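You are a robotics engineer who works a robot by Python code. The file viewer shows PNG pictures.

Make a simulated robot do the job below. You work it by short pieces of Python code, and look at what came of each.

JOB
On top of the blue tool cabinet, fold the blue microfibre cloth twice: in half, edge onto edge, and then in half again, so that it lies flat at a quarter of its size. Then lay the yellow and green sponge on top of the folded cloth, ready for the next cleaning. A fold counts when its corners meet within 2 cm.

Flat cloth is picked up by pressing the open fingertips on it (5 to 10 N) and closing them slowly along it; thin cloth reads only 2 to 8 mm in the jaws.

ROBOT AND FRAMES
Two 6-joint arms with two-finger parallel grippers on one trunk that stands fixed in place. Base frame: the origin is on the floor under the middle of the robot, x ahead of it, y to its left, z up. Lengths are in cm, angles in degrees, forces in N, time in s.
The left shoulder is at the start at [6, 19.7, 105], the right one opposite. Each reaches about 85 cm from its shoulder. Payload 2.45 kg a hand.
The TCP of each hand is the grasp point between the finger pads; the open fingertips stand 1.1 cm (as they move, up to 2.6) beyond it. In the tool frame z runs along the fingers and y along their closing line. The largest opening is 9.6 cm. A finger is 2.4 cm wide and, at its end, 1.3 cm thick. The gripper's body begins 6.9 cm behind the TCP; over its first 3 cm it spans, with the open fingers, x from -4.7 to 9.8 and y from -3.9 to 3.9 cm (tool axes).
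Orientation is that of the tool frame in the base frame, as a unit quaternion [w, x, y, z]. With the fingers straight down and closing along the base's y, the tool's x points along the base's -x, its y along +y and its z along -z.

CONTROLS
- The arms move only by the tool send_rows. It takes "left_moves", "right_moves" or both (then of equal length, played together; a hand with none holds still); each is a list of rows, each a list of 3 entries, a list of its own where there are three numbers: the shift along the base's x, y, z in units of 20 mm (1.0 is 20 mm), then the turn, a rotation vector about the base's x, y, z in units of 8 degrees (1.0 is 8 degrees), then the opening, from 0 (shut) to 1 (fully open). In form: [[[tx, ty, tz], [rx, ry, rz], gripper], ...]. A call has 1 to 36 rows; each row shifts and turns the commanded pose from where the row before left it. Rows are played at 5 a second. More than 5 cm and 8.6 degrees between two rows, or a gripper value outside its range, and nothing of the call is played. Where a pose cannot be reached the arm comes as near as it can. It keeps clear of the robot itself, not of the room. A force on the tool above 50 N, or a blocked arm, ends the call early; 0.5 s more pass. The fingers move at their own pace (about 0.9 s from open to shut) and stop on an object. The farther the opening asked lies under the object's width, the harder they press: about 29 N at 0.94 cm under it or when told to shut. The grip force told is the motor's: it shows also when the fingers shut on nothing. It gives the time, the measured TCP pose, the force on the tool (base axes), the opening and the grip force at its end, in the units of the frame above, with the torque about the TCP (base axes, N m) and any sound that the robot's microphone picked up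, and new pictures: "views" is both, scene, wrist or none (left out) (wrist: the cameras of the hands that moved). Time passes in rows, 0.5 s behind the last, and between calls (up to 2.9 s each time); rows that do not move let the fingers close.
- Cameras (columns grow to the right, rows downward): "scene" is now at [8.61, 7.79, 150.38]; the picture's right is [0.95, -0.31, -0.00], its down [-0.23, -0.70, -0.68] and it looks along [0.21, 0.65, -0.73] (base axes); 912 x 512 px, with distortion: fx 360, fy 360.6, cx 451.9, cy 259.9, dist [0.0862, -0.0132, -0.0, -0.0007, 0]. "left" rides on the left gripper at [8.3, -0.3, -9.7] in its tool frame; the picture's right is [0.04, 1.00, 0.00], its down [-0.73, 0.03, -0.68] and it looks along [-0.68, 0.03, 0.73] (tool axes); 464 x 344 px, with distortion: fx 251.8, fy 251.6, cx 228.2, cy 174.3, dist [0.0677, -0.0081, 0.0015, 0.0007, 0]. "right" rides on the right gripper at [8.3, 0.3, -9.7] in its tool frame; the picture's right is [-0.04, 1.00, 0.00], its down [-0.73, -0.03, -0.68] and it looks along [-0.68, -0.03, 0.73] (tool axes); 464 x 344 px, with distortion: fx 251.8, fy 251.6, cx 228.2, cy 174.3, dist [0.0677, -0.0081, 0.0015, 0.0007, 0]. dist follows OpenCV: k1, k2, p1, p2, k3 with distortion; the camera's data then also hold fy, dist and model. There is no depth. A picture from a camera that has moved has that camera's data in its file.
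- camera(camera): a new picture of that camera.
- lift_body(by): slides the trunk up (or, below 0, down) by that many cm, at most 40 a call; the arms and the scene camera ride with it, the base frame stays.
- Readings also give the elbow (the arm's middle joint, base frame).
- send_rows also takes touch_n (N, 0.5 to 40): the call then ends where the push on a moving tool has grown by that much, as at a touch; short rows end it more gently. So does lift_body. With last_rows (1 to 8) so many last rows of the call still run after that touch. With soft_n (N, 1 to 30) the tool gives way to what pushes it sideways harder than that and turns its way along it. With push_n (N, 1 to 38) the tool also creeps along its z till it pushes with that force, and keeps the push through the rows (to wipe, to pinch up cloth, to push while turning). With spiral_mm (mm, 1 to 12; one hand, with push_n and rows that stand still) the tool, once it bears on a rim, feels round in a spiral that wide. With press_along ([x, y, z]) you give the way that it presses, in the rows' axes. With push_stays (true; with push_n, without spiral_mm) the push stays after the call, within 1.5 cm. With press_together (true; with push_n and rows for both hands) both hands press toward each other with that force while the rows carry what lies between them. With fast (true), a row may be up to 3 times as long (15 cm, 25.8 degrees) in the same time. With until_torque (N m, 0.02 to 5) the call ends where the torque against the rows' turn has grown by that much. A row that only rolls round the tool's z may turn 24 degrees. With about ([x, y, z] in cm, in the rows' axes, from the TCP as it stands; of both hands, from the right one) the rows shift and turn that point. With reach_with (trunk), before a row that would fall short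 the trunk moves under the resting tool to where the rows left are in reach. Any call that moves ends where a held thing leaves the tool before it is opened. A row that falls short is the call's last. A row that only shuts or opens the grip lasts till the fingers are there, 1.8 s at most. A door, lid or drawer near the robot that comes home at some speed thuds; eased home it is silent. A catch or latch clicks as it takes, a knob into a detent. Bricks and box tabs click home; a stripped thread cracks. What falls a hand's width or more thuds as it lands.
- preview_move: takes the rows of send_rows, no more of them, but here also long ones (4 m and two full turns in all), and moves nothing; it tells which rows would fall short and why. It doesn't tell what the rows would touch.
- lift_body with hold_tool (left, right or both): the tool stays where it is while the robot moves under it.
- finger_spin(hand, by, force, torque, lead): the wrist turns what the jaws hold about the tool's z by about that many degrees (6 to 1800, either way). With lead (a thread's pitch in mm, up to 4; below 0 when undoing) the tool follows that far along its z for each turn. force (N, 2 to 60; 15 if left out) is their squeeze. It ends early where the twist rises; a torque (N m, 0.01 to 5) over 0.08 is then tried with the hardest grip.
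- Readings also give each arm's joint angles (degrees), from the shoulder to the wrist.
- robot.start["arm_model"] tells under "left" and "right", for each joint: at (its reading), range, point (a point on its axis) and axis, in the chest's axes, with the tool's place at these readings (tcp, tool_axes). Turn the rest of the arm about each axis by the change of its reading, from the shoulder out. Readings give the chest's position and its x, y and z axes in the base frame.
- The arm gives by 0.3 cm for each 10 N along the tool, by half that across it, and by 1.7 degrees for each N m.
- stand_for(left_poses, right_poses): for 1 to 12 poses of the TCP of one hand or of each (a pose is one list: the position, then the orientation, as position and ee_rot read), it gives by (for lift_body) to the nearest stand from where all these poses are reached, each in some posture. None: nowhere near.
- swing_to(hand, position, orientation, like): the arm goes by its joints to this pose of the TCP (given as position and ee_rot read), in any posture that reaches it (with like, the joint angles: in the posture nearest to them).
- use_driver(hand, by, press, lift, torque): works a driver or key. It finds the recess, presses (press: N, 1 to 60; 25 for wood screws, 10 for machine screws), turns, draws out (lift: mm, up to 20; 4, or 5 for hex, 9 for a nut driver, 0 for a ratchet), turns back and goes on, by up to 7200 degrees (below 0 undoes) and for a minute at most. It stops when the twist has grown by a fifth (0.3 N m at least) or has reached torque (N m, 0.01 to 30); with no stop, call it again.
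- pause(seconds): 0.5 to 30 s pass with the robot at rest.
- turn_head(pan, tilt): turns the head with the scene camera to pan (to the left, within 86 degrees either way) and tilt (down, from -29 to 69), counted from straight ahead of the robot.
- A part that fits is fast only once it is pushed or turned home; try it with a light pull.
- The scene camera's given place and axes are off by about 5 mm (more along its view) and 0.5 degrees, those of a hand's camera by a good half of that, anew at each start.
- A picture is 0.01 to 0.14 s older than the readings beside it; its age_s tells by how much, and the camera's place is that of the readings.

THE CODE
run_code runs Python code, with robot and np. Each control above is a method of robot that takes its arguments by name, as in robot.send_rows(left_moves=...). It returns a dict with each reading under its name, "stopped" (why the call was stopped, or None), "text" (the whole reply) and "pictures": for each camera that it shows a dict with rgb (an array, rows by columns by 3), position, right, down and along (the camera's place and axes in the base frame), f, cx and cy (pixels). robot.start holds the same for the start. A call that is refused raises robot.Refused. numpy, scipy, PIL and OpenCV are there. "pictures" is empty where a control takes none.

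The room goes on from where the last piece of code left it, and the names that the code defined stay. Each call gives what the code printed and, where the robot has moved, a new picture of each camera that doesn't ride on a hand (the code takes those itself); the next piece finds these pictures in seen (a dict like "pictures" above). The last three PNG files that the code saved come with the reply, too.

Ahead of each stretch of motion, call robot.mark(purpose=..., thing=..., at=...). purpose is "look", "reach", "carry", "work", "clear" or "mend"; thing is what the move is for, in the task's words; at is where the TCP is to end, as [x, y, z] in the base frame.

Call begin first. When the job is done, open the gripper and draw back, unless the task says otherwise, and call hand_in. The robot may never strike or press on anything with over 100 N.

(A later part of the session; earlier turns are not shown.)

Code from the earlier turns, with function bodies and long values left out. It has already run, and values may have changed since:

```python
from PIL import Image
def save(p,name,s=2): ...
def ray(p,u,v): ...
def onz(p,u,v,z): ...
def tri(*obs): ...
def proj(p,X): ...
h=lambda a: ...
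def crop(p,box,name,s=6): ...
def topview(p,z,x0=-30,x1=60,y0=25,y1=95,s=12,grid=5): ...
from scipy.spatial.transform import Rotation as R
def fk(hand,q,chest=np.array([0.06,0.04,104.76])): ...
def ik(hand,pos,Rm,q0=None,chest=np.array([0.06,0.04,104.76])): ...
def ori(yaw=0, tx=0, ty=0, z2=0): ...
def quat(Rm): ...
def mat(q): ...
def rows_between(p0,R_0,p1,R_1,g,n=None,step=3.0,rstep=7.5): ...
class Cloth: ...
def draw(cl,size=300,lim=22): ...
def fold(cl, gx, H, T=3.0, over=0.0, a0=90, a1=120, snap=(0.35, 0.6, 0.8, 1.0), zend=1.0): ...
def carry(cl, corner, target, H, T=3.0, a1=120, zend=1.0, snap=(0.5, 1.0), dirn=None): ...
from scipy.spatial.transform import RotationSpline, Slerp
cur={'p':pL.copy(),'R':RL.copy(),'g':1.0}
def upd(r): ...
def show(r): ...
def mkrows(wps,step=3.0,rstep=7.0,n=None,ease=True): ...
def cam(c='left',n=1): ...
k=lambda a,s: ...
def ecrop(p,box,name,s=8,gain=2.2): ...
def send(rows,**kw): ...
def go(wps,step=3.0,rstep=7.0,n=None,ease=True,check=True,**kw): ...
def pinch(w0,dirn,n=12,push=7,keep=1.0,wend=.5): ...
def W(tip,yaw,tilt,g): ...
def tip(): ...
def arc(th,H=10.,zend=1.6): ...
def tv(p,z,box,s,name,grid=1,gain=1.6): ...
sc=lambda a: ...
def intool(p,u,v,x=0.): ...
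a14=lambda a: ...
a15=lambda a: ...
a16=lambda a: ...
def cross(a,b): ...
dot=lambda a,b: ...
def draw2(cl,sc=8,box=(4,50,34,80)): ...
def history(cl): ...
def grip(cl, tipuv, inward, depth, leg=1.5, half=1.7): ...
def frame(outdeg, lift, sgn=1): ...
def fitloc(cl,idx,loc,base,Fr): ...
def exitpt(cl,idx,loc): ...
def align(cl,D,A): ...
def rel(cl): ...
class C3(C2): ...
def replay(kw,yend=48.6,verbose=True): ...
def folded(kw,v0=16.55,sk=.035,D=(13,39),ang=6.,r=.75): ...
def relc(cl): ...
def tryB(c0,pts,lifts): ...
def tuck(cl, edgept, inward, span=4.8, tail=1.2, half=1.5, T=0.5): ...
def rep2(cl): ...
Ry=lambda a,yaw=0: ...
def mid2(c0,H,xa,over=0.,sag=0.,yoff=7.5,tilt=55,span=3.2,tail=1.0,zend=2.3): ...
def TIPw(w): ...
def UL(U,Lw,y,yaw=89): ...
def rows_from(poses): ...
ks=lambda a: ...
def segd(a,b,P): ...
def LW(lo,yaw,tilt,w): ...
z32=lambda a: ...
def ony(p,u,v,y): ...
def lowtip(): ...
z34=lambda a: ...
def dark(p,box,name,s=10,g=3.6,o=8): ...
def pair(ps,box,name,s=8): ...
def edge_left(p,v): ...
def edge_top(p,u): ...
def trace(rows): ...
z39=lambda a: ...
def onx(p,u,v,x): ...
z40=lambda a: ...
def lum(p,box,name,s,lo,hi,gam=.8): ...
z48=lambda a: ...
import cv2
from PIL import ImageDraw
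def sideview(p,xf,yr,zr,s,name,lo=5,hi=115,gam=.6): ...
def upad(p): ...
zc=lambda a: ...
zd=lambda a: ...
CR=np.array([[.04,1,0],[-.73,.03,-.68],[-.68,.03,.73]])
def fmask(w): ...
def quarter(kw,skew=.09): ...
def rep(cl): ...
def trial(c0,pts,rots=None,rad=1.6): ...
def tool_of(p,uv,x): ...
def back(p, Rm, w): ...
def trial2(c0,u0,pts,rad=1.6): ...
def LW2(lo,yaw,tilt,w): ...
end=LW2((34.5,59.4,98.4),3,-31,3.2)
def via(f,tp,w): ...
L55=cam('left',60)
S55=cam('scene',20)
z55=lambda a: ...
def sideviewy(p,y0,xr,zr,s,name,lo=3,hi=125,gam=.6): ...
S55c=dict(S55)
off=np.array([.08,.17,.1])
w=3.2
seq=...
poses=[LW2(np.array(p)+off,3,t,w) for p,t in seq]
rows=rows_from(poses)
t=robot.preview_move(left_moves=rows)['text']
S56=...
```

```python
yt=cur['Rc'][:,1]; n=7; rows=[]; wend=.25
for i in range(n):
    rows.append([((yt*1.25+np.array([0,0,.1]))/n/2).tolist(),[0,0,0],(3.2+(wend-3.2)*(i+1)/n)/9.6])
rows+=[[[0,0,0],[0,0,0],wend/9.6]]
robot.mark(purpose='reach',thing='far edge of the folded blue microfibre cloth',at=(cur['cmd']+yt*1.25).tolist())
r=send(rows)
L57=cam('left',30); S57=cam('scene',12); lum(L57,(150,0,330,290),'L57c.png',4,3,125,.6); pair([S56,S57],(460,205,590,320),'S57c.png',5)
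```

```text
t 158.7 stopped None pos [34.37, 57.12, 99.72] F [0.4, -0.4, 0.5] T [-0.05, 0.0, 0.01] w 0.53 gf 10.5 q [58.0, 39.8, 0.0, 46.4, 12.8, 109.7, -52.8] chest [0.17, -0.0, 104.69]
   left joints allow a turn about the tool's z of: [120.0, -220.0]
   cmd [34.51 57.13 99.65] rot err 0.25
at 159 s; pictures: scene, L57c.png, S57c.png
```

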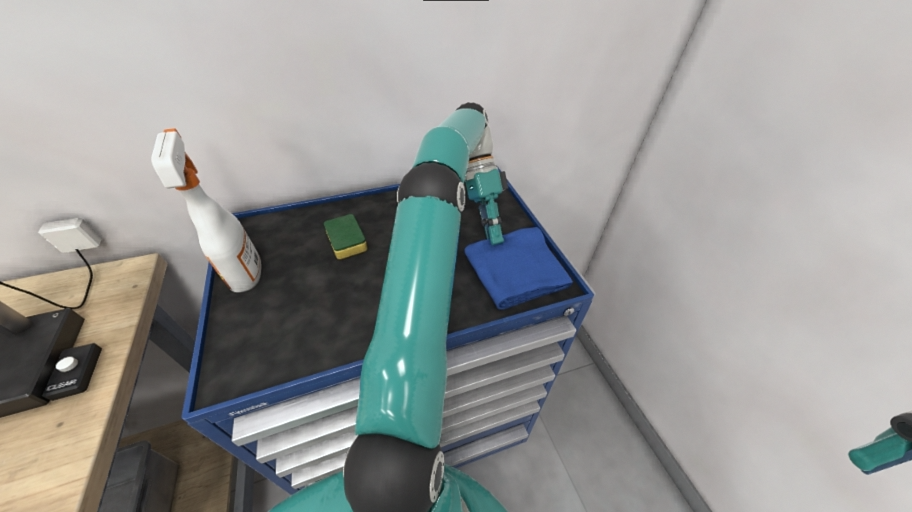

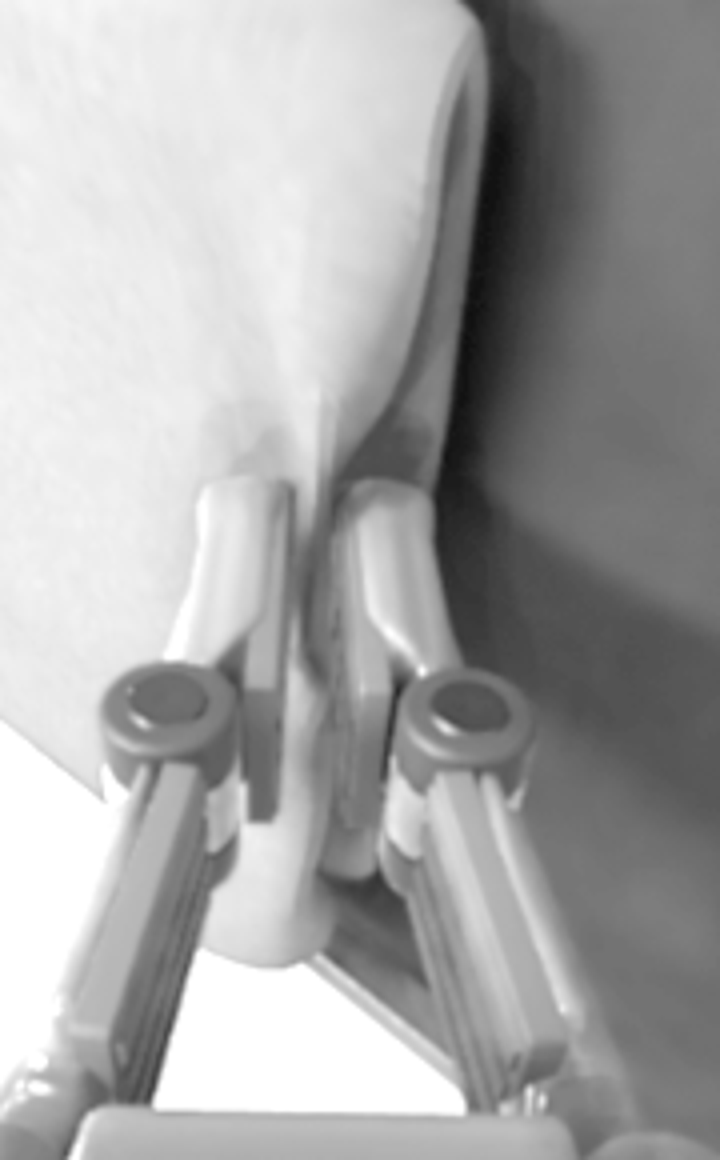

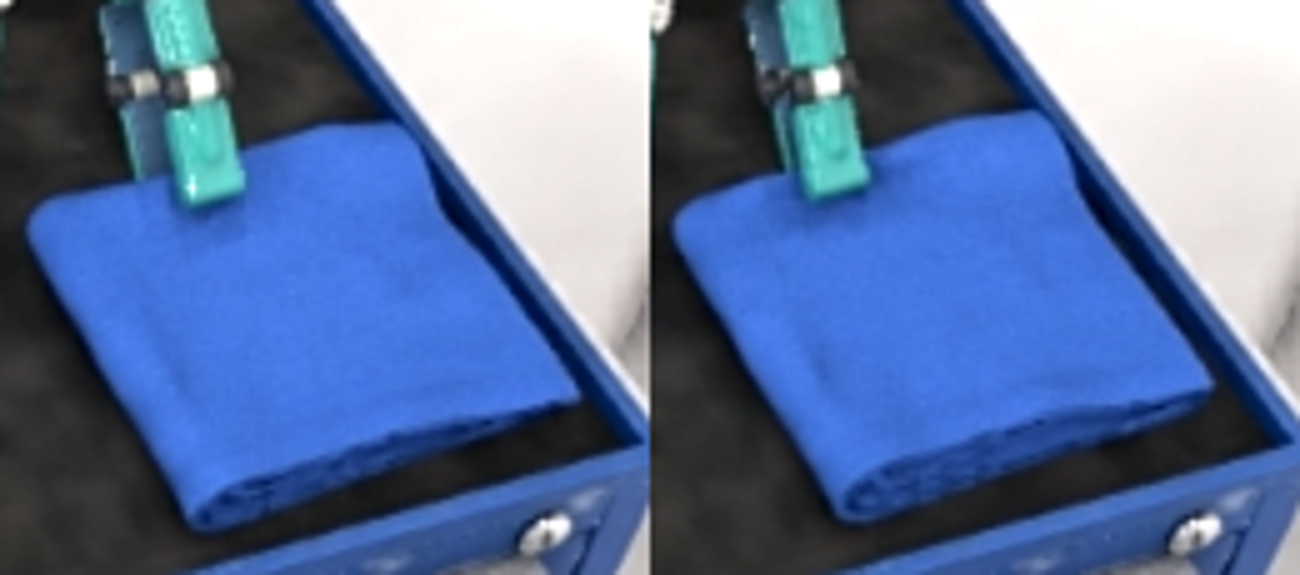

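```python
g=wend/9.6
d=[(0,-.05,.3),(-.05,-.1,.5),(-.2,-.1,.45),(-.35,-.05,.25),(-.4,0,0),(-.4,0,0),(-.3,0,-.2),(-.15,0,-.35),(-.05,.05,-.35)]
robot.mark(purpose='work',thing='folded blue microfibre cloth: draw the far corners together',at=(cur['cmd']+np.sum(d,0)).tolist())
r=send([[(np.array(x)/2).tolist(),[0,0,0],g] for x in d])
L58=cam('left',30); S58=cam('scene',12); lum(L58,(150,0,330,290),'L58c.png',4,3,125,.6); pair([S57,S58],(455,205,585,320),'S58c.png',5)
```

```text
t 160.8 stopped None pos [32.62, 56.72, 100.18] F [0.6, 0.5, 0.0] T [-0.02, 0.0, -0.02] w 0.53 gf 10.6 q [59.5, 35.9, 0.0, 52.5, 12.2, 107.8, -54.9] chest [0.17, 0.02, 104.69]
   left joints allow a turn about the tool's z of: [110.0, -220.0]
   cmd [ 32.61  56.88 100.25] rot err 0.15
at 161 s; pictures: scene, L58c.png, S58c.png
```

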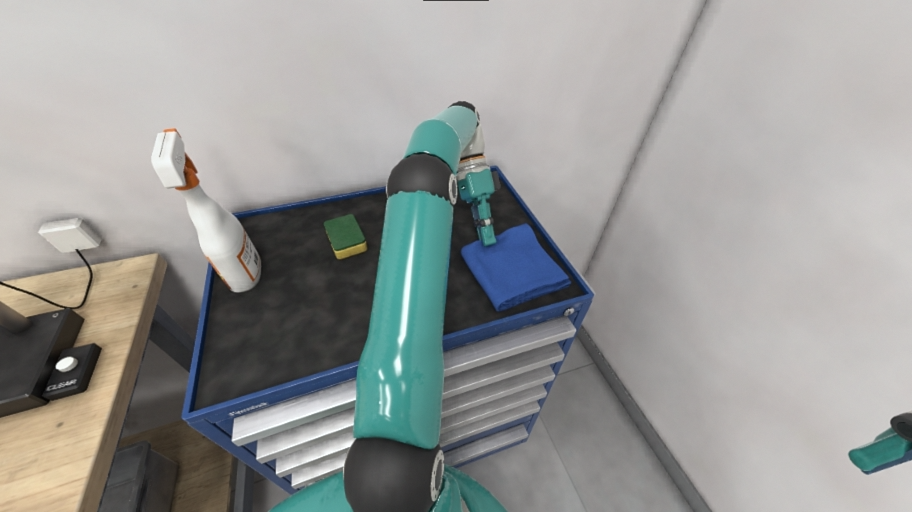

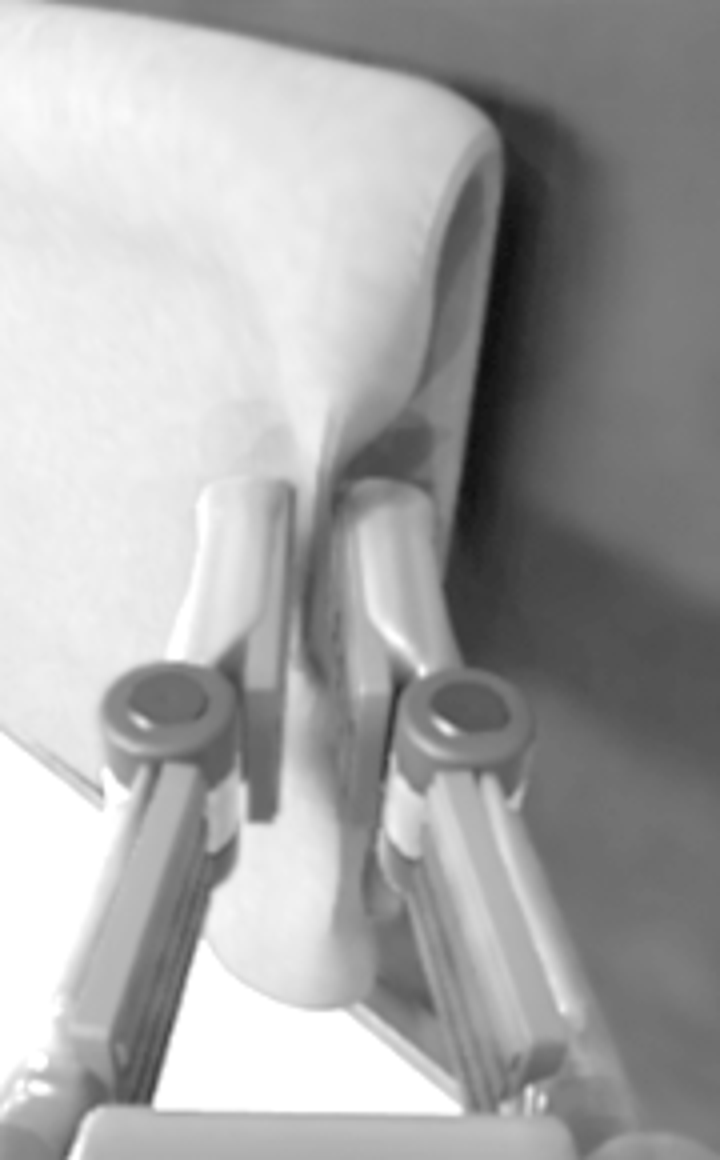

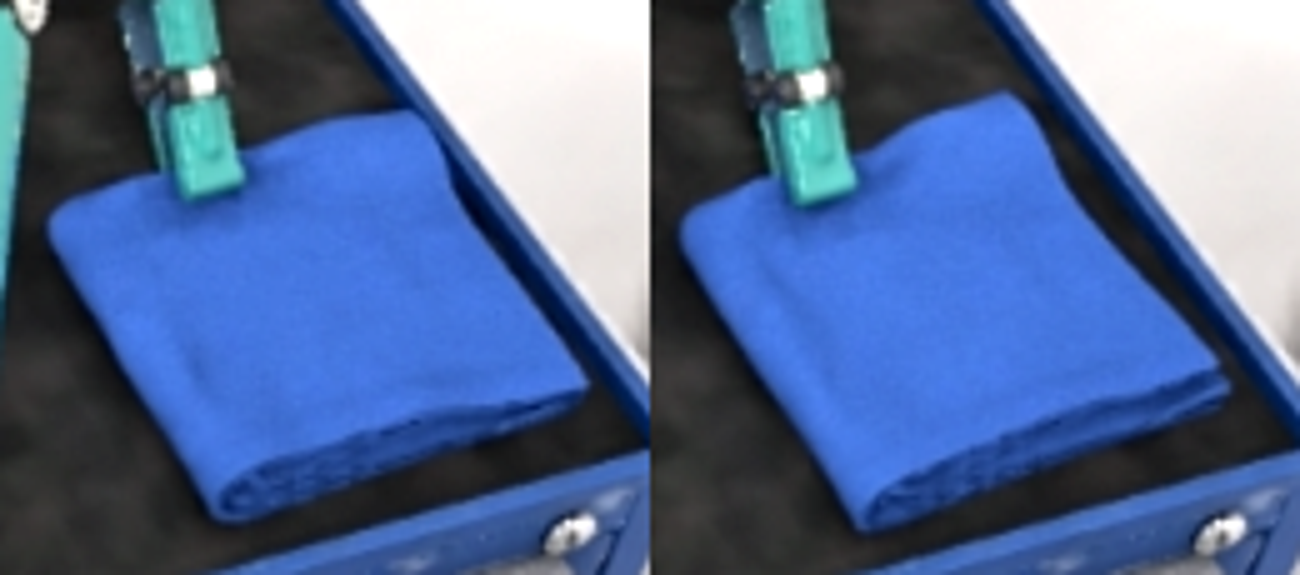

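```python
S58=cam('scene',60)
lum(S58,(535,262,590,308),'S58z.png',20,15,125,.7)
def sc(p): q=dict(p); q['position']=np.array(p['position'])+np.array([1.2,0,0]); return q
for nm,p,uv,z in [('D55',S55,(460+580/5,205+400/5),97.7),('D57',S57,(455+588/5,205+383/5),97.7),('D58',S58,(455+567/5,205+362/5),97.7),('B58',S58,(455+580/5,205+380/5),97.1),('A58',S58,(455+572/5,205+408/5),96.0)]:
    print(nm,onz(sc(p),uv[0]-.5,uv[1]-.5,z))
print("Q'",onz(L58,*z55((385,915)),96.9),'Q',onz(L58,*z55((350,1000)),98.0),onz(L58,*z55((350,1000)),98.4))
print("57: Q'",onz(L57,*z55((360,878)),96.9),'Q',onz(L57,*z55((310,958)),98.0))
```

```text
D55 [44.73 41.   97.7 ]
D57 [44.57 41.89 97.7 ]
D58 [44.37 43.04 97.7 ]
B58 [44.77 42.51 97.1 ]
A58 [44.48 42.11 96.  ]
Q' [42.39 57.08 96.9 ] Q [44.27 57.25 98.  ] [43.47 57.47 98.4 ]
57: Q' [42.68 56.8  96.9 ] Q [44.58 56.6  98.  ]
at 161 s; pictures: S58z.png
```

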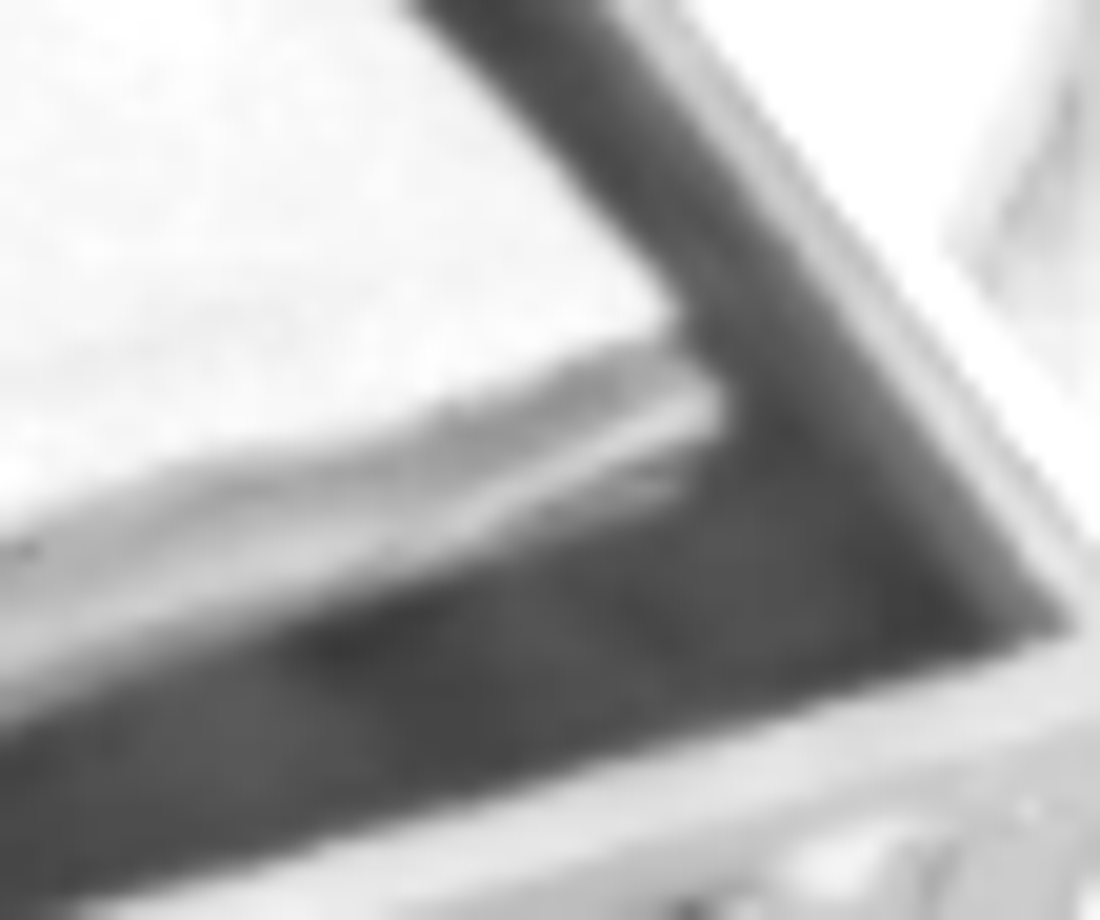

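```python
Rc=cur['Rc']; lo=cur['cmd']+TIPw(.53)*Rc[:,2]+.265*Rc[:,1]; print(lo)
seq=[((0,-.1,-.05),-40,1.1),((0,-.15,-.1),-40,1.8),((0,-.1,-.1),-40,2.5),((0,.2,-.1),-39,3.1),((0,.8,-.05),-38,3.5),((0,1.5,.1),-36,3.7),((0,2.3,.3),-34,3.8),((0,3.1,.6),-32,3.8),((0,3.7,.9),-30,3.8)]
poses=[LW2(lo+np.array(d),3,t,w) for d,t,w in seq]; rows=rows_from(poses)
t=robot.preview_move(left_moves=rows)['text']; print(t)
if 'every row is in reach' in t:
    robot.mark(purpose='clear',thing='folded blue microfibre cloth',at=poses[-1][0].tolist())
    r=send(rows)
    L59=cam('left',40); S59=cam('scene',50); lum(L59,(150,0,330,290),'L59c.png',4,3,125,.6); pair([S58,S59],(455,205,585,320),'S59c.png',5); lum(S59,(535,262,590,308),'S59z.png',20,15,125,.7)
```

```text
[32.68 55.43 98.1 ]
every row is in reach
t 163.1 stopped None pos [32.64, 58.68, 102.09] F [-0.6, 0.1, 0.3] T [0.0, -0.04, -0.01] w 3.81 gf 0.1 q [57.8, 31.9, 0.0, 52.6, 6.8, 103.0, -54.2] chest [0.17, -0.0, 104.69]
   left joints allow a turn about the tool's z of: [110.0, -220.0]
   cmd [ 32.71  58.73 102.11] rot err 0.3
at 163 s; pictures: scene, L59c.png, S59c.png, S59z.png
```

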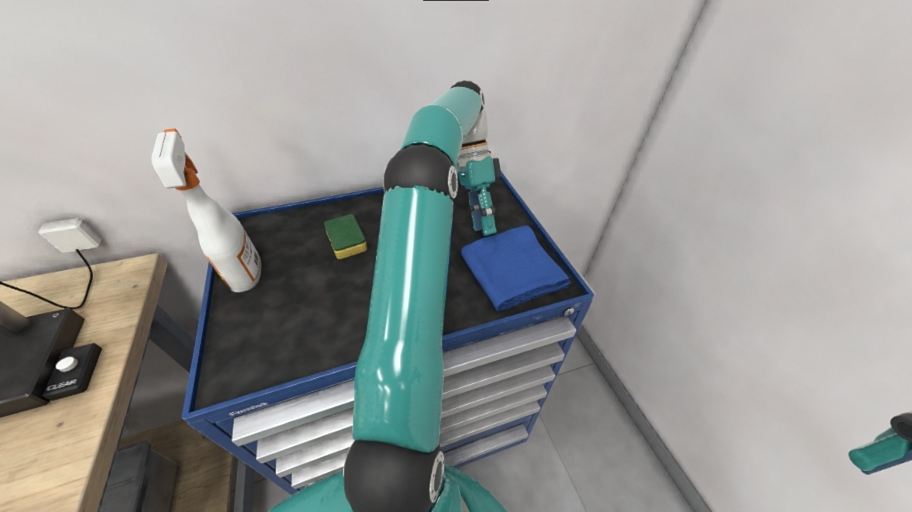

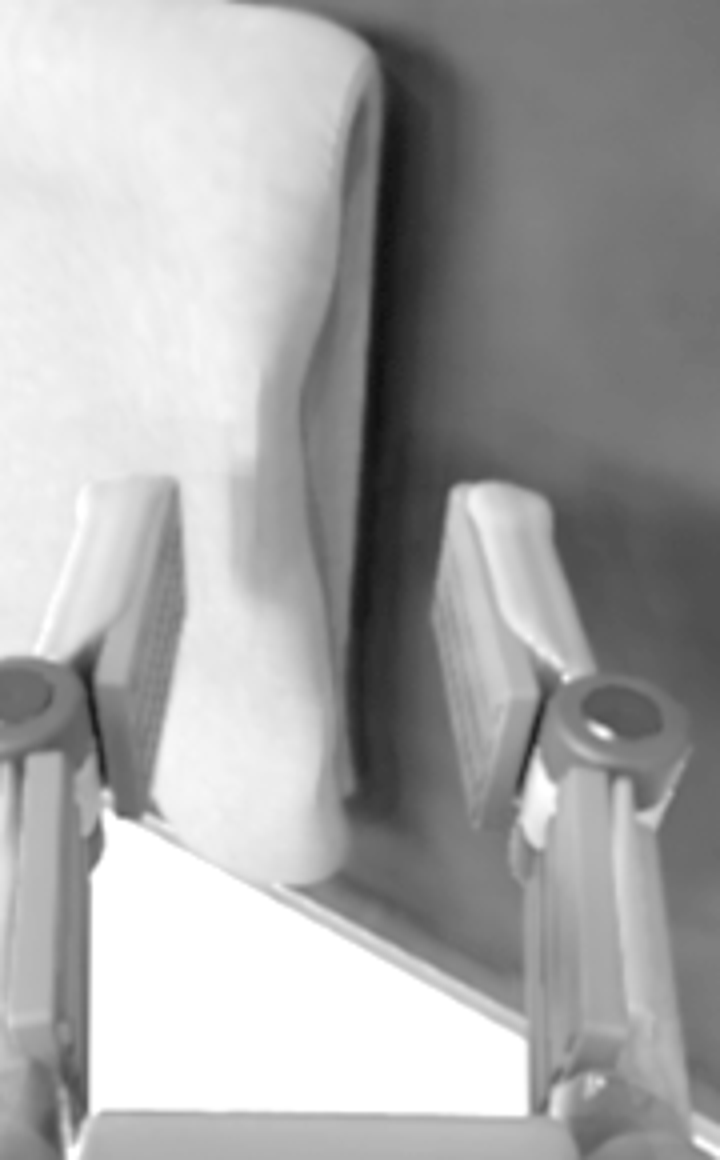

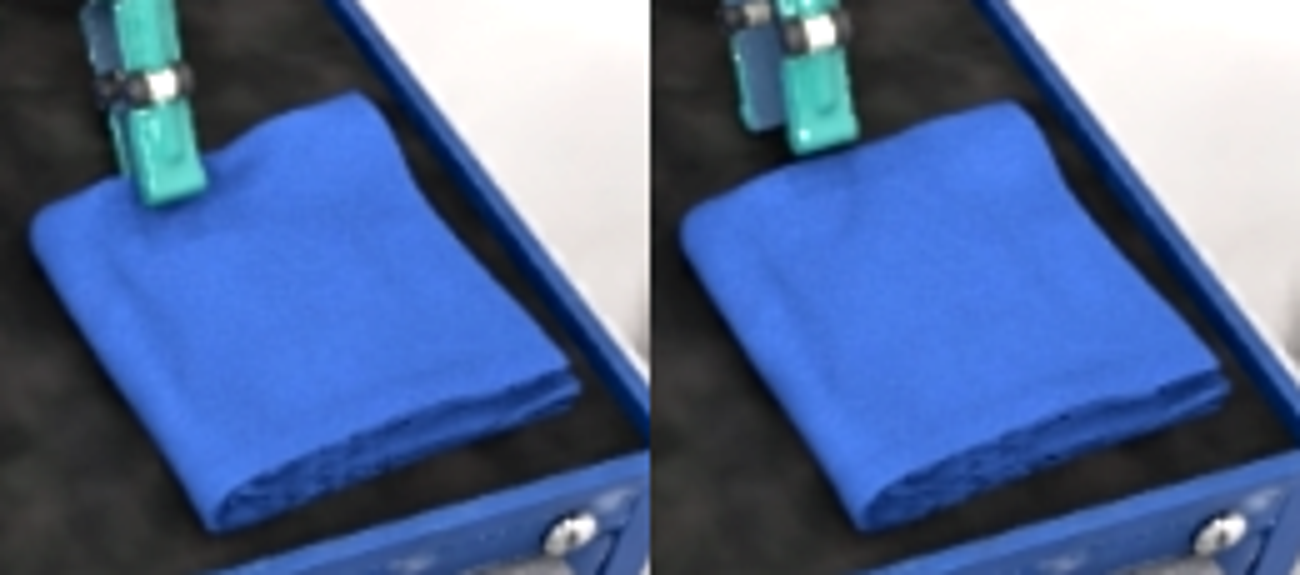

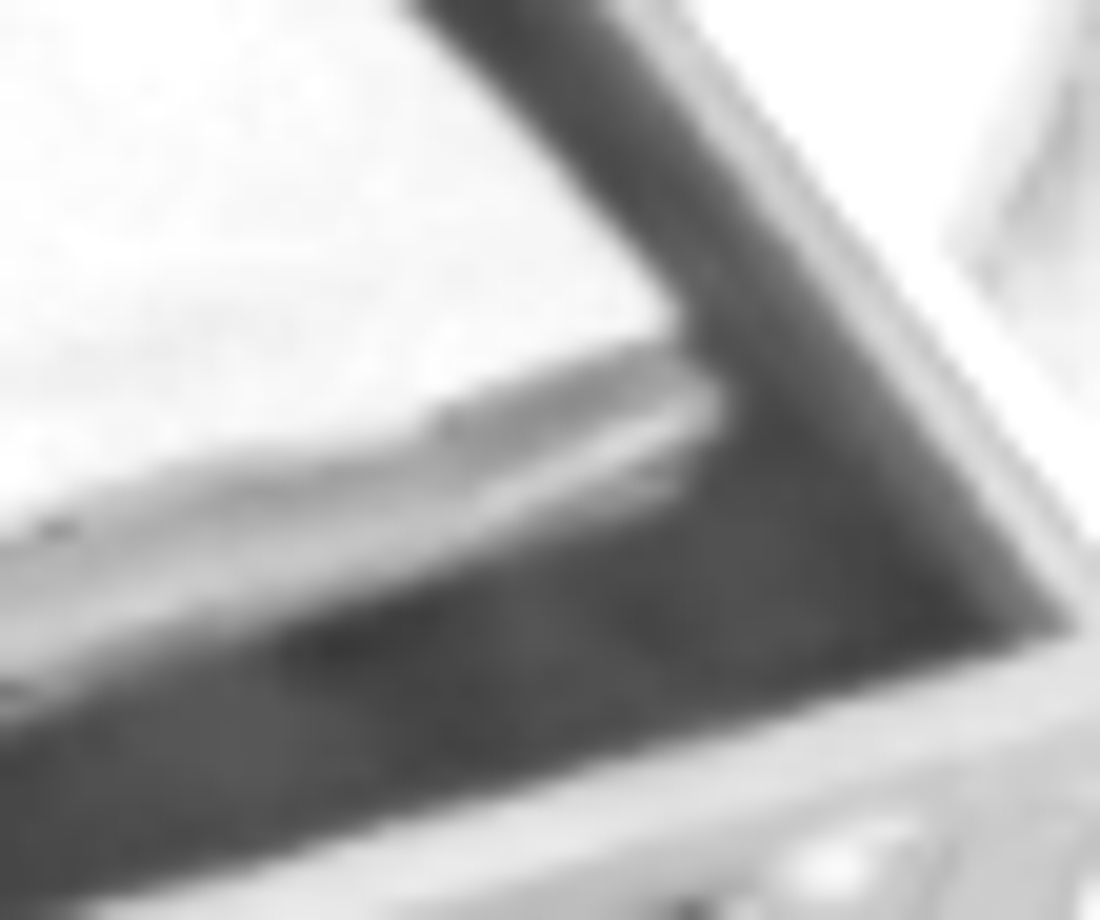

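```python
print("Q' outer",[onz(L59,*z55((352,795)),z) for z in (96.4,96.7)],'Q outer',[onz(L59,*z55((345,850)),z) for z in (97.4,97.8)],'mid',[onz(L59,*z55((315,880)),z) for z in (98.2,98.6,99)])
print('Q top tri',tri((L59,*z55((290,886))),(sc(S59),455+(1015-650)/5-.5,205+102/5-.5)))
Rl=ori(0,27,0,95); w=4.0
end=(np.array([47.6,47.6,101.0]),Rl,w/9.6)
sl=Slerp([0,1],R.from_matrix(np.array([cur['Rc'],Rl])))
wps=[via(.2,(35.0,56.5,102.2),3.9),via(.6,(41.5,52.0,102.6),4),via(.88,(45.6,48.8,100.8),4),end]
cur['p']=cur['cmd'].copy(); cur['R']=cur['Rc']
rows=mkrows(wps,2.6,8); trace(rows)
t=robot.preview_move(left_moves=rows)['text']; print(t)
c=end[0]+Rl@np.array([8.3,-.3,-9.7]); T=np.array([[44,41.8,96.3],[43.6,44,97.3],[43,49,97.5],[42.5,57,98]]); d=(T-c)@Rl@CR.T; print(c,np.c_[228+252*d[:,0]/d[:,2],174+252*d[:,1]/d[:,2]].round())
```

```text
Q' outer [array([41.86, 57.43, 96.4 ]), array([41.49, 57.55, 96.7 ])] Q outer [array([42.51, 57.87, 97.4 ]), array([41.95, 58.03, 97.8 ])] mid [array([42.94, 57.59, 98.2 ]), array([42.33, 57.76, 98.6 ]), array([41.73, 57.94, 99.  ])]
Q top tri (array([42.75, 57.35, 98.95]), [np.float64(0.16450083834951676), np.float64(0.164500838349523)])
[ 33.1  58.5 102.8] 3.8 low [34.  60.4 99.3] 4.4
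[ 33.6  58.3 103.4] 3.8 low [ 34.2  60.3 100. ] 4.6
[ 34.1  57.9 104.1] 3.9 low [ 34.5  60.2 100.7] 5.1
[ 34.8  57.5 104.5] 3.9 low [ 34.8  59.9 101.2] 5.7
[ 35.7  56.9 104.6] 3.9 low [ 35.3  59.5 101.4] 6.3
[ 36.8  56.2 104.8] 3.9 low [ 36.   58.8 101.7] 7.0
[ 38.1  55.2 104.9] 3.9 low [ 37.6  56.9 101.9] 7.5
[ 39.5  54.2 105. ] 4.0 low [ 38.6  55.9 102.1] 7.9
[ 40.9  53.1 105. ] 4.0 low [ 42.8  52.5 102.3] 8.0
[ 42.2  52.2 105. ] 4.0 low [ 44.   51.8 102.2] 7.9
[ 43.4  51.3 104.8] 4.0 low [ 45.1  51.3 101.8] 7.5
[ 44.6  50.4 104.3] 4.0 low [ 47.4  50.4 101.3] 7.0
[ 45.6  49.7 103.8] 4.0 low [ 48.2  50.  100.6] 6.3
[ 46.4  49.1 103.2] 4.0 low [48.8 49.7 99.9] 5.7
[ 46.9  48.5 102.6] 4.0 low [49.1 49.4 99.3] 5.1
[ 47.3  48.  101.8] 4.0 low [49.3 49.2 98.4] 4.6
[ 47.6  47.6 101. ] 4.0 low [49.4 49.  97.6] 4.4
every row is in reach
[ 52.98  39.74 109.51] [[260.  14.]
 [267.  62.]
 [260. 137.]
 [250. 213.]]
at 163 s; pictures: scene
```

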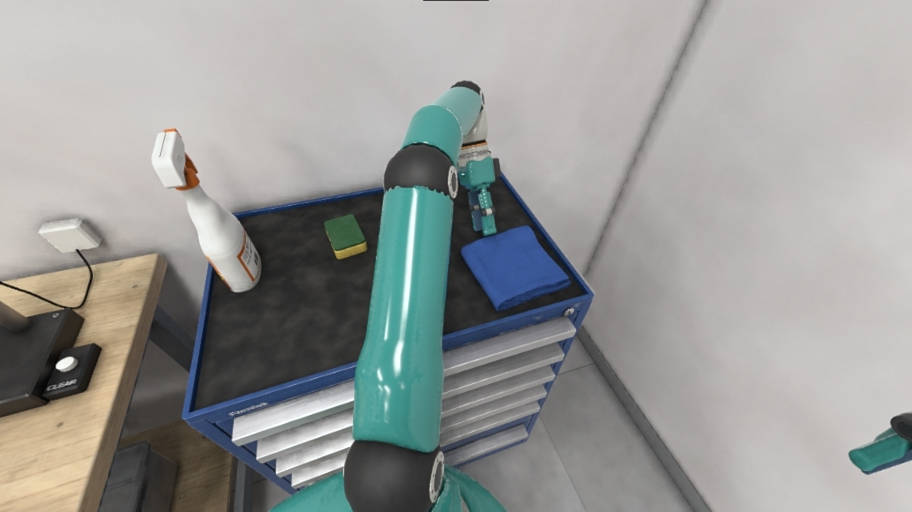

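```python
end=(np.array([47.6,46.9,100.7]),Rl,w/9.6); wps[-1]=end; wps[2]=via(.88,(45.6,48.3,100.7),4)
cur['p']=cur['cmd'].copy(); cur['R']=cur['Rc']
rows=mkrows(wps,2.6,8)
t=robot.preview_move(left_moves=rows)['text']; print(t)
if 'every row is in reach' in t:
    robot.mark(purpose='look',thing='corners of the folded blue microfibre cloth',at=end[0].tolist())
    r=send(rows)
    L60=cam('left',60); save(L60,'L60.png',2); lum(L60,(230,0,320,130),'L60c.png',9,10,115); sideview(L60,lambda Y:43.9-(Y-43)*.09,(40,59),(95,102),66,'sv60.png')
```

```text
every row is in reach
t 167.2 stopped None pos [47.55, 46.8, 100.79] F [0.3, -0.2, 0.5] T [0.0, 0.01, 0.05] w 3.89 gf 0.1 q [21.8, 47.7, 0.0, 40.2, -26.9, 110.5, 72.5] chest [0.19, 0.01, 104.69]
   left joints allow a turn about the tool's z of: [240.0, -100.0]
   cmd [ 47.6  46.9 100.7] rot err 0.39
at 167 s; pictures: scene, L60.png, L60c.png, sv60.png
```

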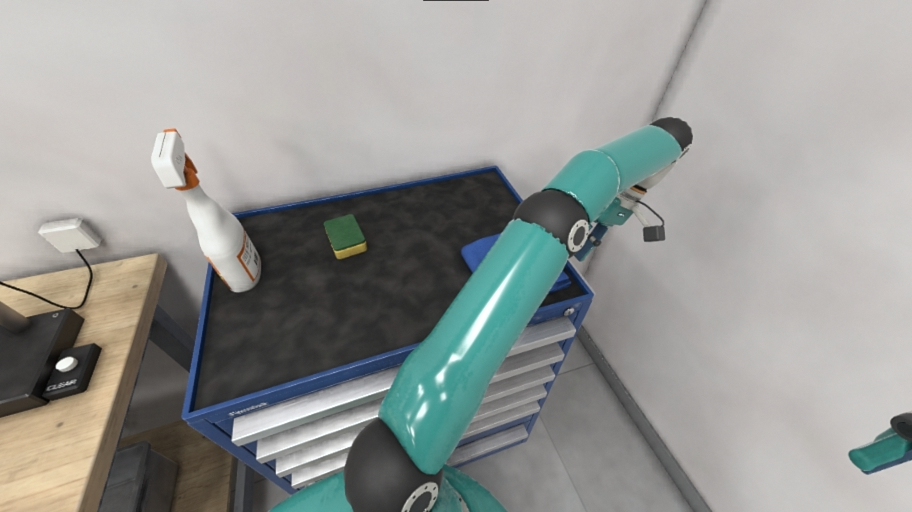

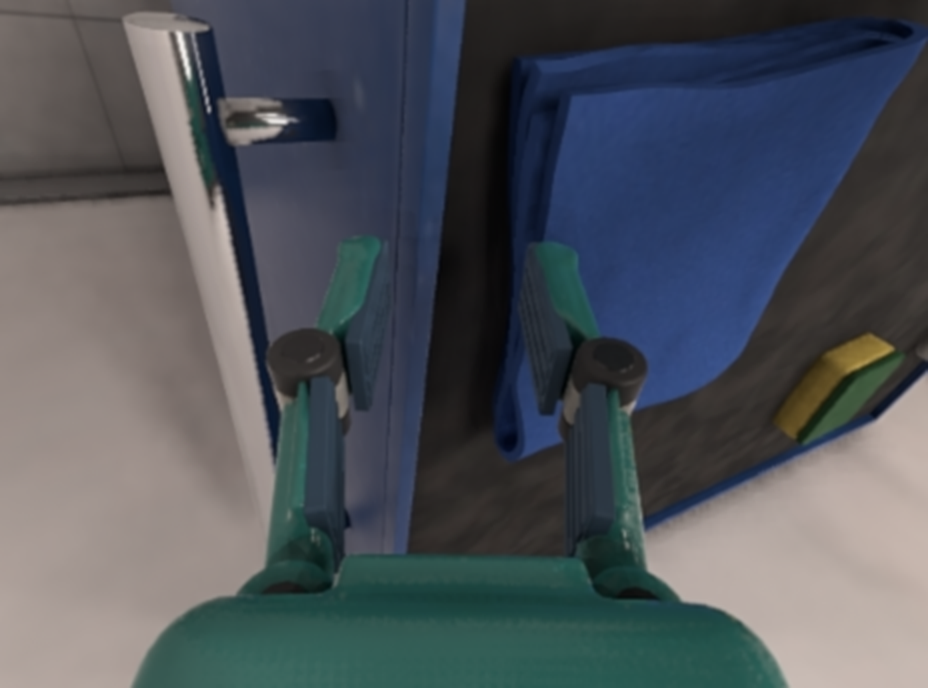

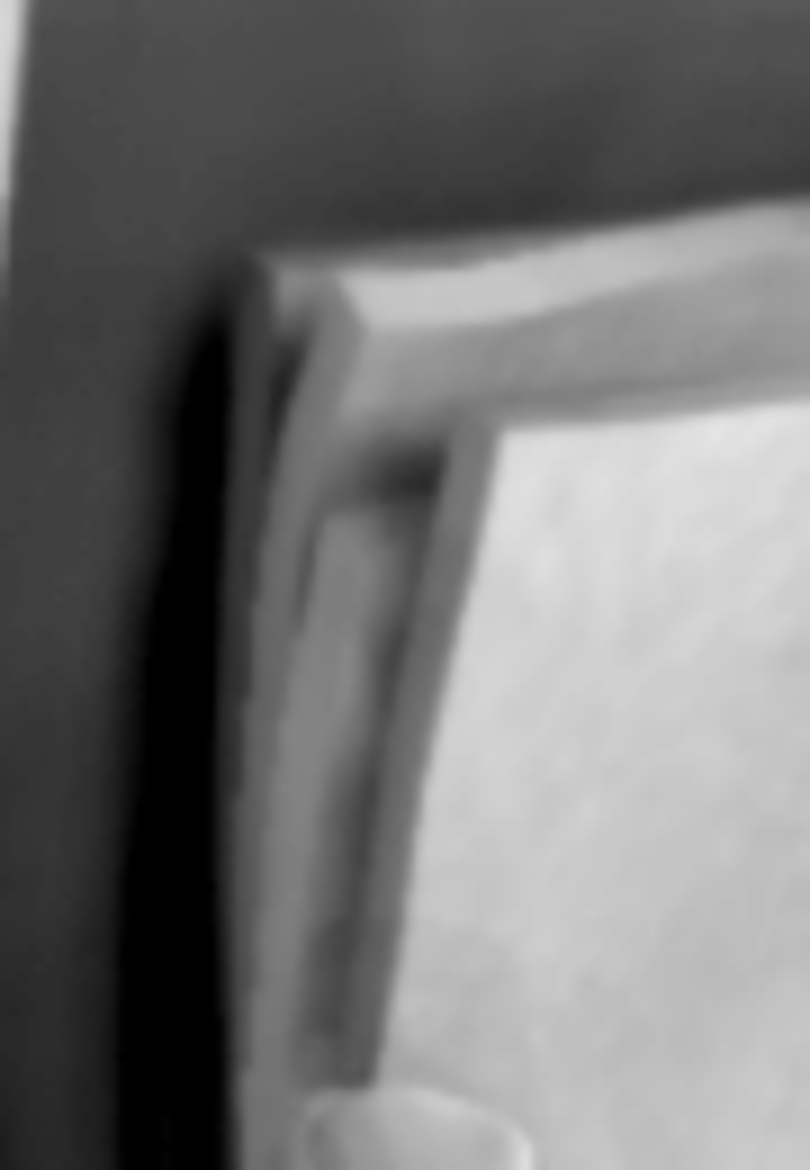

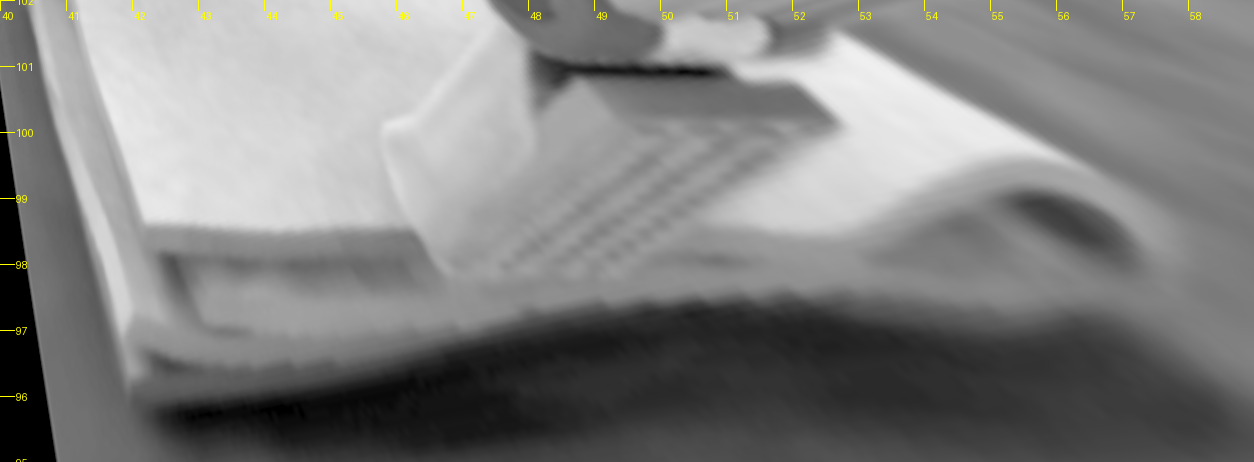

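```python
z60=lambda a:(230+(a[0]+.5)/9-.5,(a[1]+.5)/9-.5)
zs=lambda a:(535+(a[0]+.5)/20-.5,262+(a[1]+.5)/20-.5)
print('lip',onz(L60,*k((457,50),2),96.88))
print('A bot',onz(L60,*z60((235,265)),96.0),'A top',onz(L60,*z60((272,268)),96.38))
print('B top',[onz(L60,*z60((368,328)),z) for z in (96.9,97.2,97.5)],'bot',[onz(L60,*z60((335,275)),z) for z in (96.6,96.9,97.2)])
print('C bot',[onz(L60,*z60((322,512)),z) for z in (96.8,97.0,97.2)],'top',[onz(L60,*z60((372,515)),z) for z in (97.2,97.4)])
print('D top',[onz(L60,*z60((500,430)),z) for z in (97.5,97.8,98.1,98.4)])
# scene camera, set right on the bottom tip
A=onz(L60,*z60((235,265)),96.0); As=onz(S59,*zs((682,500)),96.0); Sx=dict(S59); Sx['position']=np.array(S59['position'])+(A-As); print(A-As)
Dt=tri((L60,*z60((500,430))),(Sx,*zs((688,305)))); Bt=tri((L60,*z60((368,328))),(Sx,*zs((728,388)))); print('D',Dt,'B',Bt)
pts={'A':A+[0,0,.18],'B':Bt[0]-[0,.1,.15],'C':onz(L60,*z60((347,513)),97.15),'D':Dt[0]-[0,0,.18]}
import itertools
for a,b in itertools.combinations(pts,2): d=pts[a]-pts[b]; print(a,b,round(np.hypot(*d[:2]),2),round(np.linalg.norm(d),2))
```

```text
lip [46.32 41.64 96.88]
A bot [44.11 41.99 96.  ] A top [44.1  41.92 96.38]
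B top [array([43.71, 42.11, 96.9 ]), array([43.93, 42.04, 97.2 ]), array([44.16, 41.96, 97.5 ])] bot [array([43.8 , 41.91, 96.6 ]), array([44.02, 41.84, 96.9 ]), array([44.24, 41.77, 97.2 ])]
C bot [array([43.69, 43.16, 96.8 ]), array([43.84, 43.09, 97.  ]), array([43.99, 43.02, 97.2 ])] top [array([43.61, 43.05, 97.2 ]), array([43.77, 42.99, 97.4 ])]
D top [array([43.03, 42.51, 97.5 ]), array([43.29, 42.42, 97.8 ]), array([43.54, 42.33, 98.1 ]), array([43.8 , 42.24, 98.4 ])]
[ 0.94 -0.04  0.  ]
D (array([43.79, 42.33, 98.46]), [np.float64(0.10824044745431019), np.float64(0.10824044745430583)]) B (array([44.2 , 41.99, 97.59]), [np.float64(0.046817290804834134), np.float64(0.04681729080483645)])
A B 0.14 1.26
A C 1.11 1.48
A D 0.47 2.16
B C 1.24 1.28
B D 0.61 1.04
C D 0.72 1.34
at 167 s; pictures: none, as the robot has not moved
```

```python
lum(L60,(250,0,464,70),'L60n.png',6,10,115); lum(S59,(488,268,580,314),'S59n.png',14,15,125,.7)
```

```text
at 167 s; pictures: L60n.png, S59n.png
```

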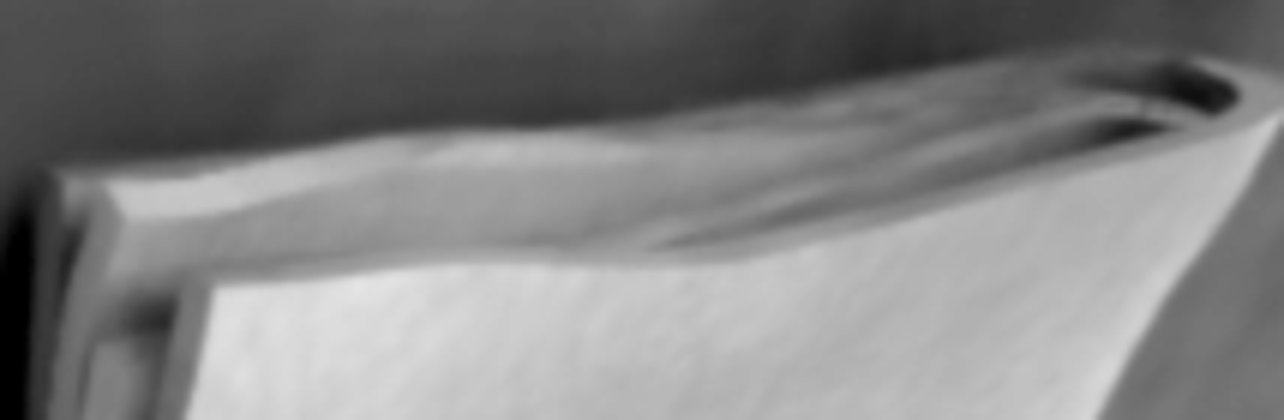

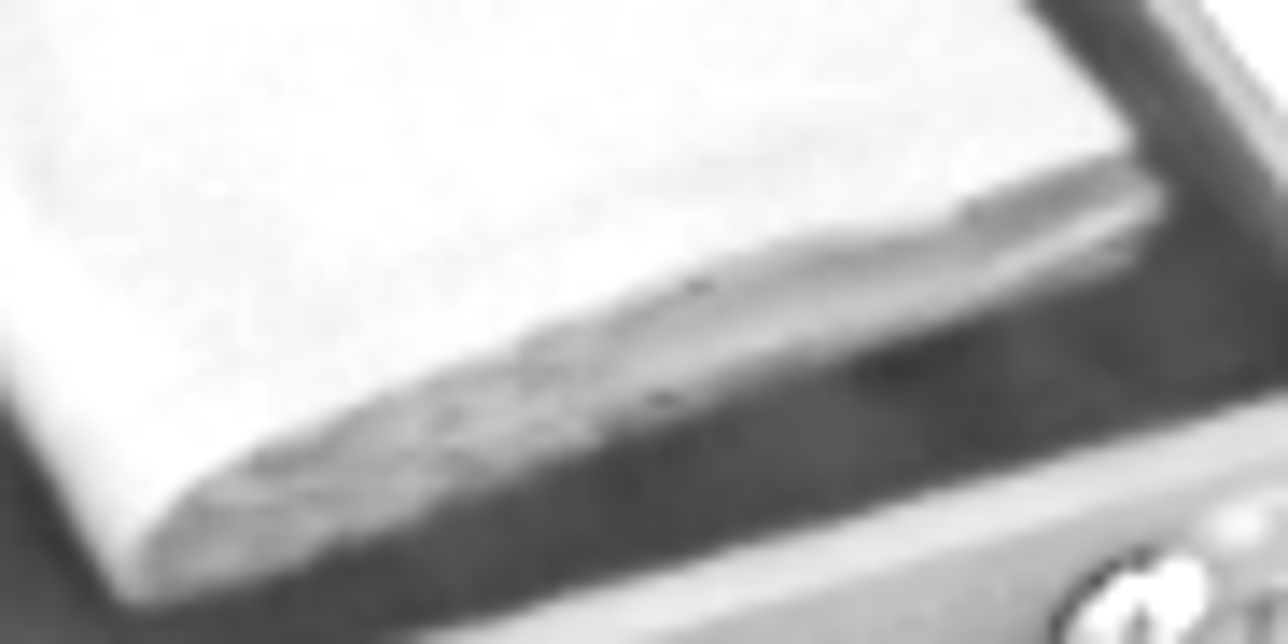

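```python
print(lowtip())
wps=[LW((46.6,45.6,99.7),94,25,4.4),LW((43.6,43.6,100.2),92,23,5.0),LW((42.7,43.05,99.0),91,22,5.0)]
cur['p']=cur['cmd'].copy(); cur['R']=cur['Rc']
rows=mkrows(wps,1.6,6); trace(rows)
t=robot.preview_move(left_moves=rows)['text']; print(t)
if 'every row is in reach' in t:
    robot.mark(purpose='work',thing='folded blue microfibre cloth: pat the corner flat',at=(wps[-1][0]-[0,0,1.4]).tolist())
    r=send(rows); print(lowtip())
    d=[-.45,-.35,-.25,-.2,-.2,-.15,-.15,-.15]
    r=send([[[0,0,x/2],[0,0,0],5/9.6] for x in d],touch_n=4); print(lowtip())
    L61=cam('left',12); save(L61,'L61.png',2)
```

```text
[48.15 46.87 97.69]
[ 47.2  46.6 101.4] 4.1 low [49.1 47.9 98. ] 0.6
[ 46.6  46.2 102.2] 4.2 low [48.6 47.5 98.7] 0.7
[ 45.8  45.6 102.8] 4.4 low [47.9 47.  99.4] 0.9
[ 44.6  44.9 103.1] 4.6 low [47.  46.3 99.7] 1.0
[ 43.3  44.2 103.3] 4.8 low [45.8 45.5 99.9] 1.0
[ 42.3  43.6 103.3] 5.0 low [ 45.   44.9 100. ] 0.9
[ 41.7  43.3 102.9] 5.0 low [44.4 44.5 99.6] 0.8
[ 41.3  43.  102.1] 5.0 low [44.  44.3 98.8] 0.7
every row is in reach
t 169.2 stopped None pos [41.21, 42.86, 102.07] F [-0.4, 0.0, 0.3] T [-0.03, -0.01, -0.01] w 4.99 gf 0.0 q [19.8, 25.6, 0.0, 79.1, -24.8, 90.9, 78.0] chest [0.18, 0.01, 104.69]
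   left joints allow a turn about the tool's z of: [250.0, -90.0]
   cmd [ 41.26  43.02 102.11] rot err 0.26
[42.65 42.87 98.96]
t 171.2 stopped None pos [41.23, 42.95, 100.41] F [0.6, 0.6, 3.9] T [0.05, -0.07, 0.01] w 5.05 gf 0.1 q [20.6, 26.4, 0.0, 80.8, -25.0, 88.0, 78.4] chest [0.17, -0.01, 104.69]
   left joints allow a turn about the tool's z of: [250.0, -90.0]
   cmd [ 41.26  43.02 100.21] rot err 0.49
[42.72 42.97 97.31]
at 171 s; pictures: scene, L61.png
```

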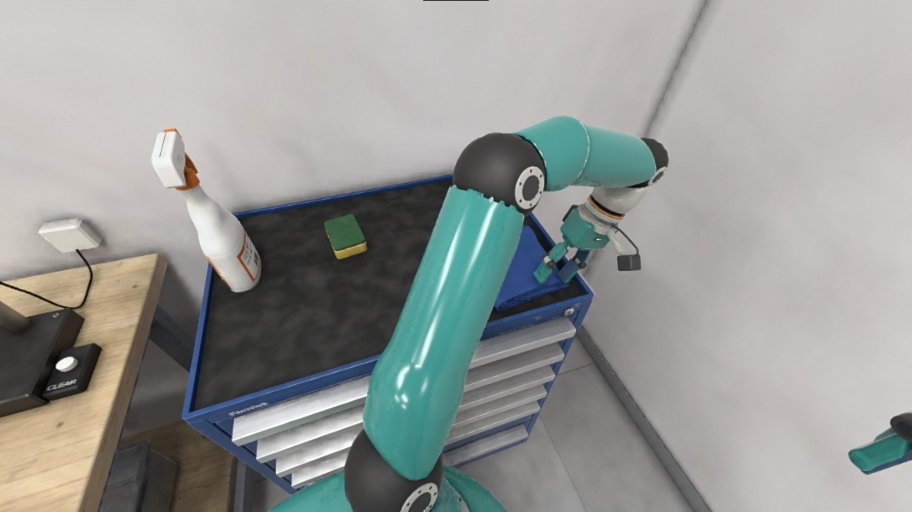

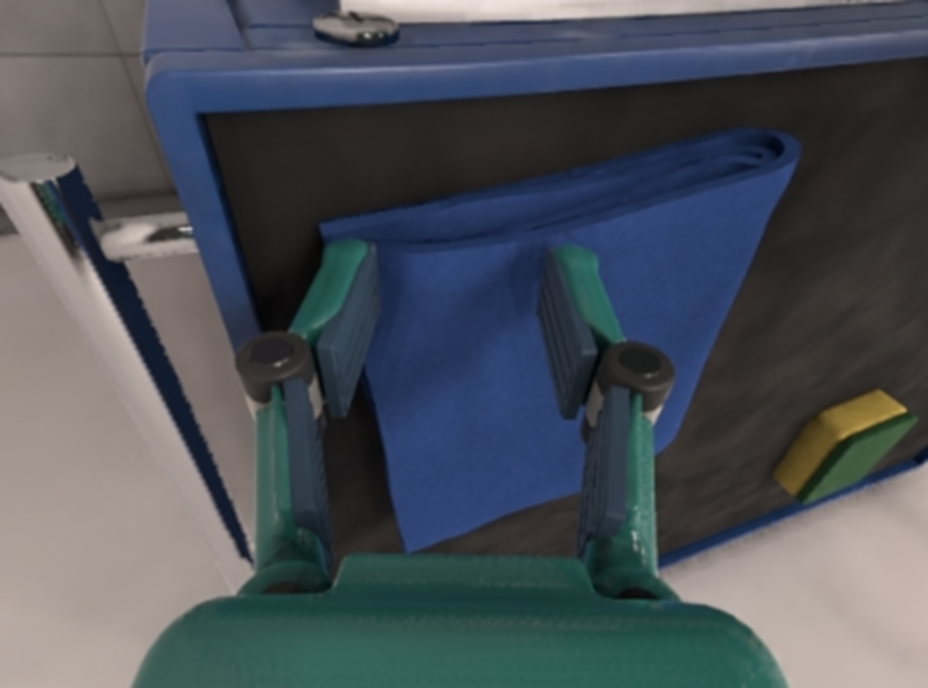

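```python
d=[(0,0,.3),(0,0,.6),(0,0,.9),(0,.2,1.1),(0,.5,1.1),(-.1,.7,.9)]
robot.mark(purpose='clear',thing='folded blue microfibre cloth',at=(cur['cmd']+np.sum(d,0)).tolist())
r=send([[(np.array(x)/2).tolist(),[0,0,0],(5+.35*(i+1))/9.6] for i,x in enumerate(d)])
L62=cam('left',60); save(L62,'L62.png',2); lum(L62,(115,20,215,110),'L62c.png',10,10,115)
print(L62['position'])
```

```text
t 173.0 stopped None pos [41.28, 44.33, 105.21] F [0.3, 0.1, -0.5] T [0.0, 0.04, 0.02] w 7.14 gf 0.0 q [20.2, 25.4, 0.0, 72.5, -25.3, 96.8, 74.9] chest [0.19, -0.0, 104.69]
   left joints allow a turn about the tool's z of: [240.0, -90.0]
   cmd [ 41.16  44.42 105.11] rot err 0.26
[ 45.42  36.2  114.15]
at 173 s; pictures: scene, L62.png, L62c.png
```

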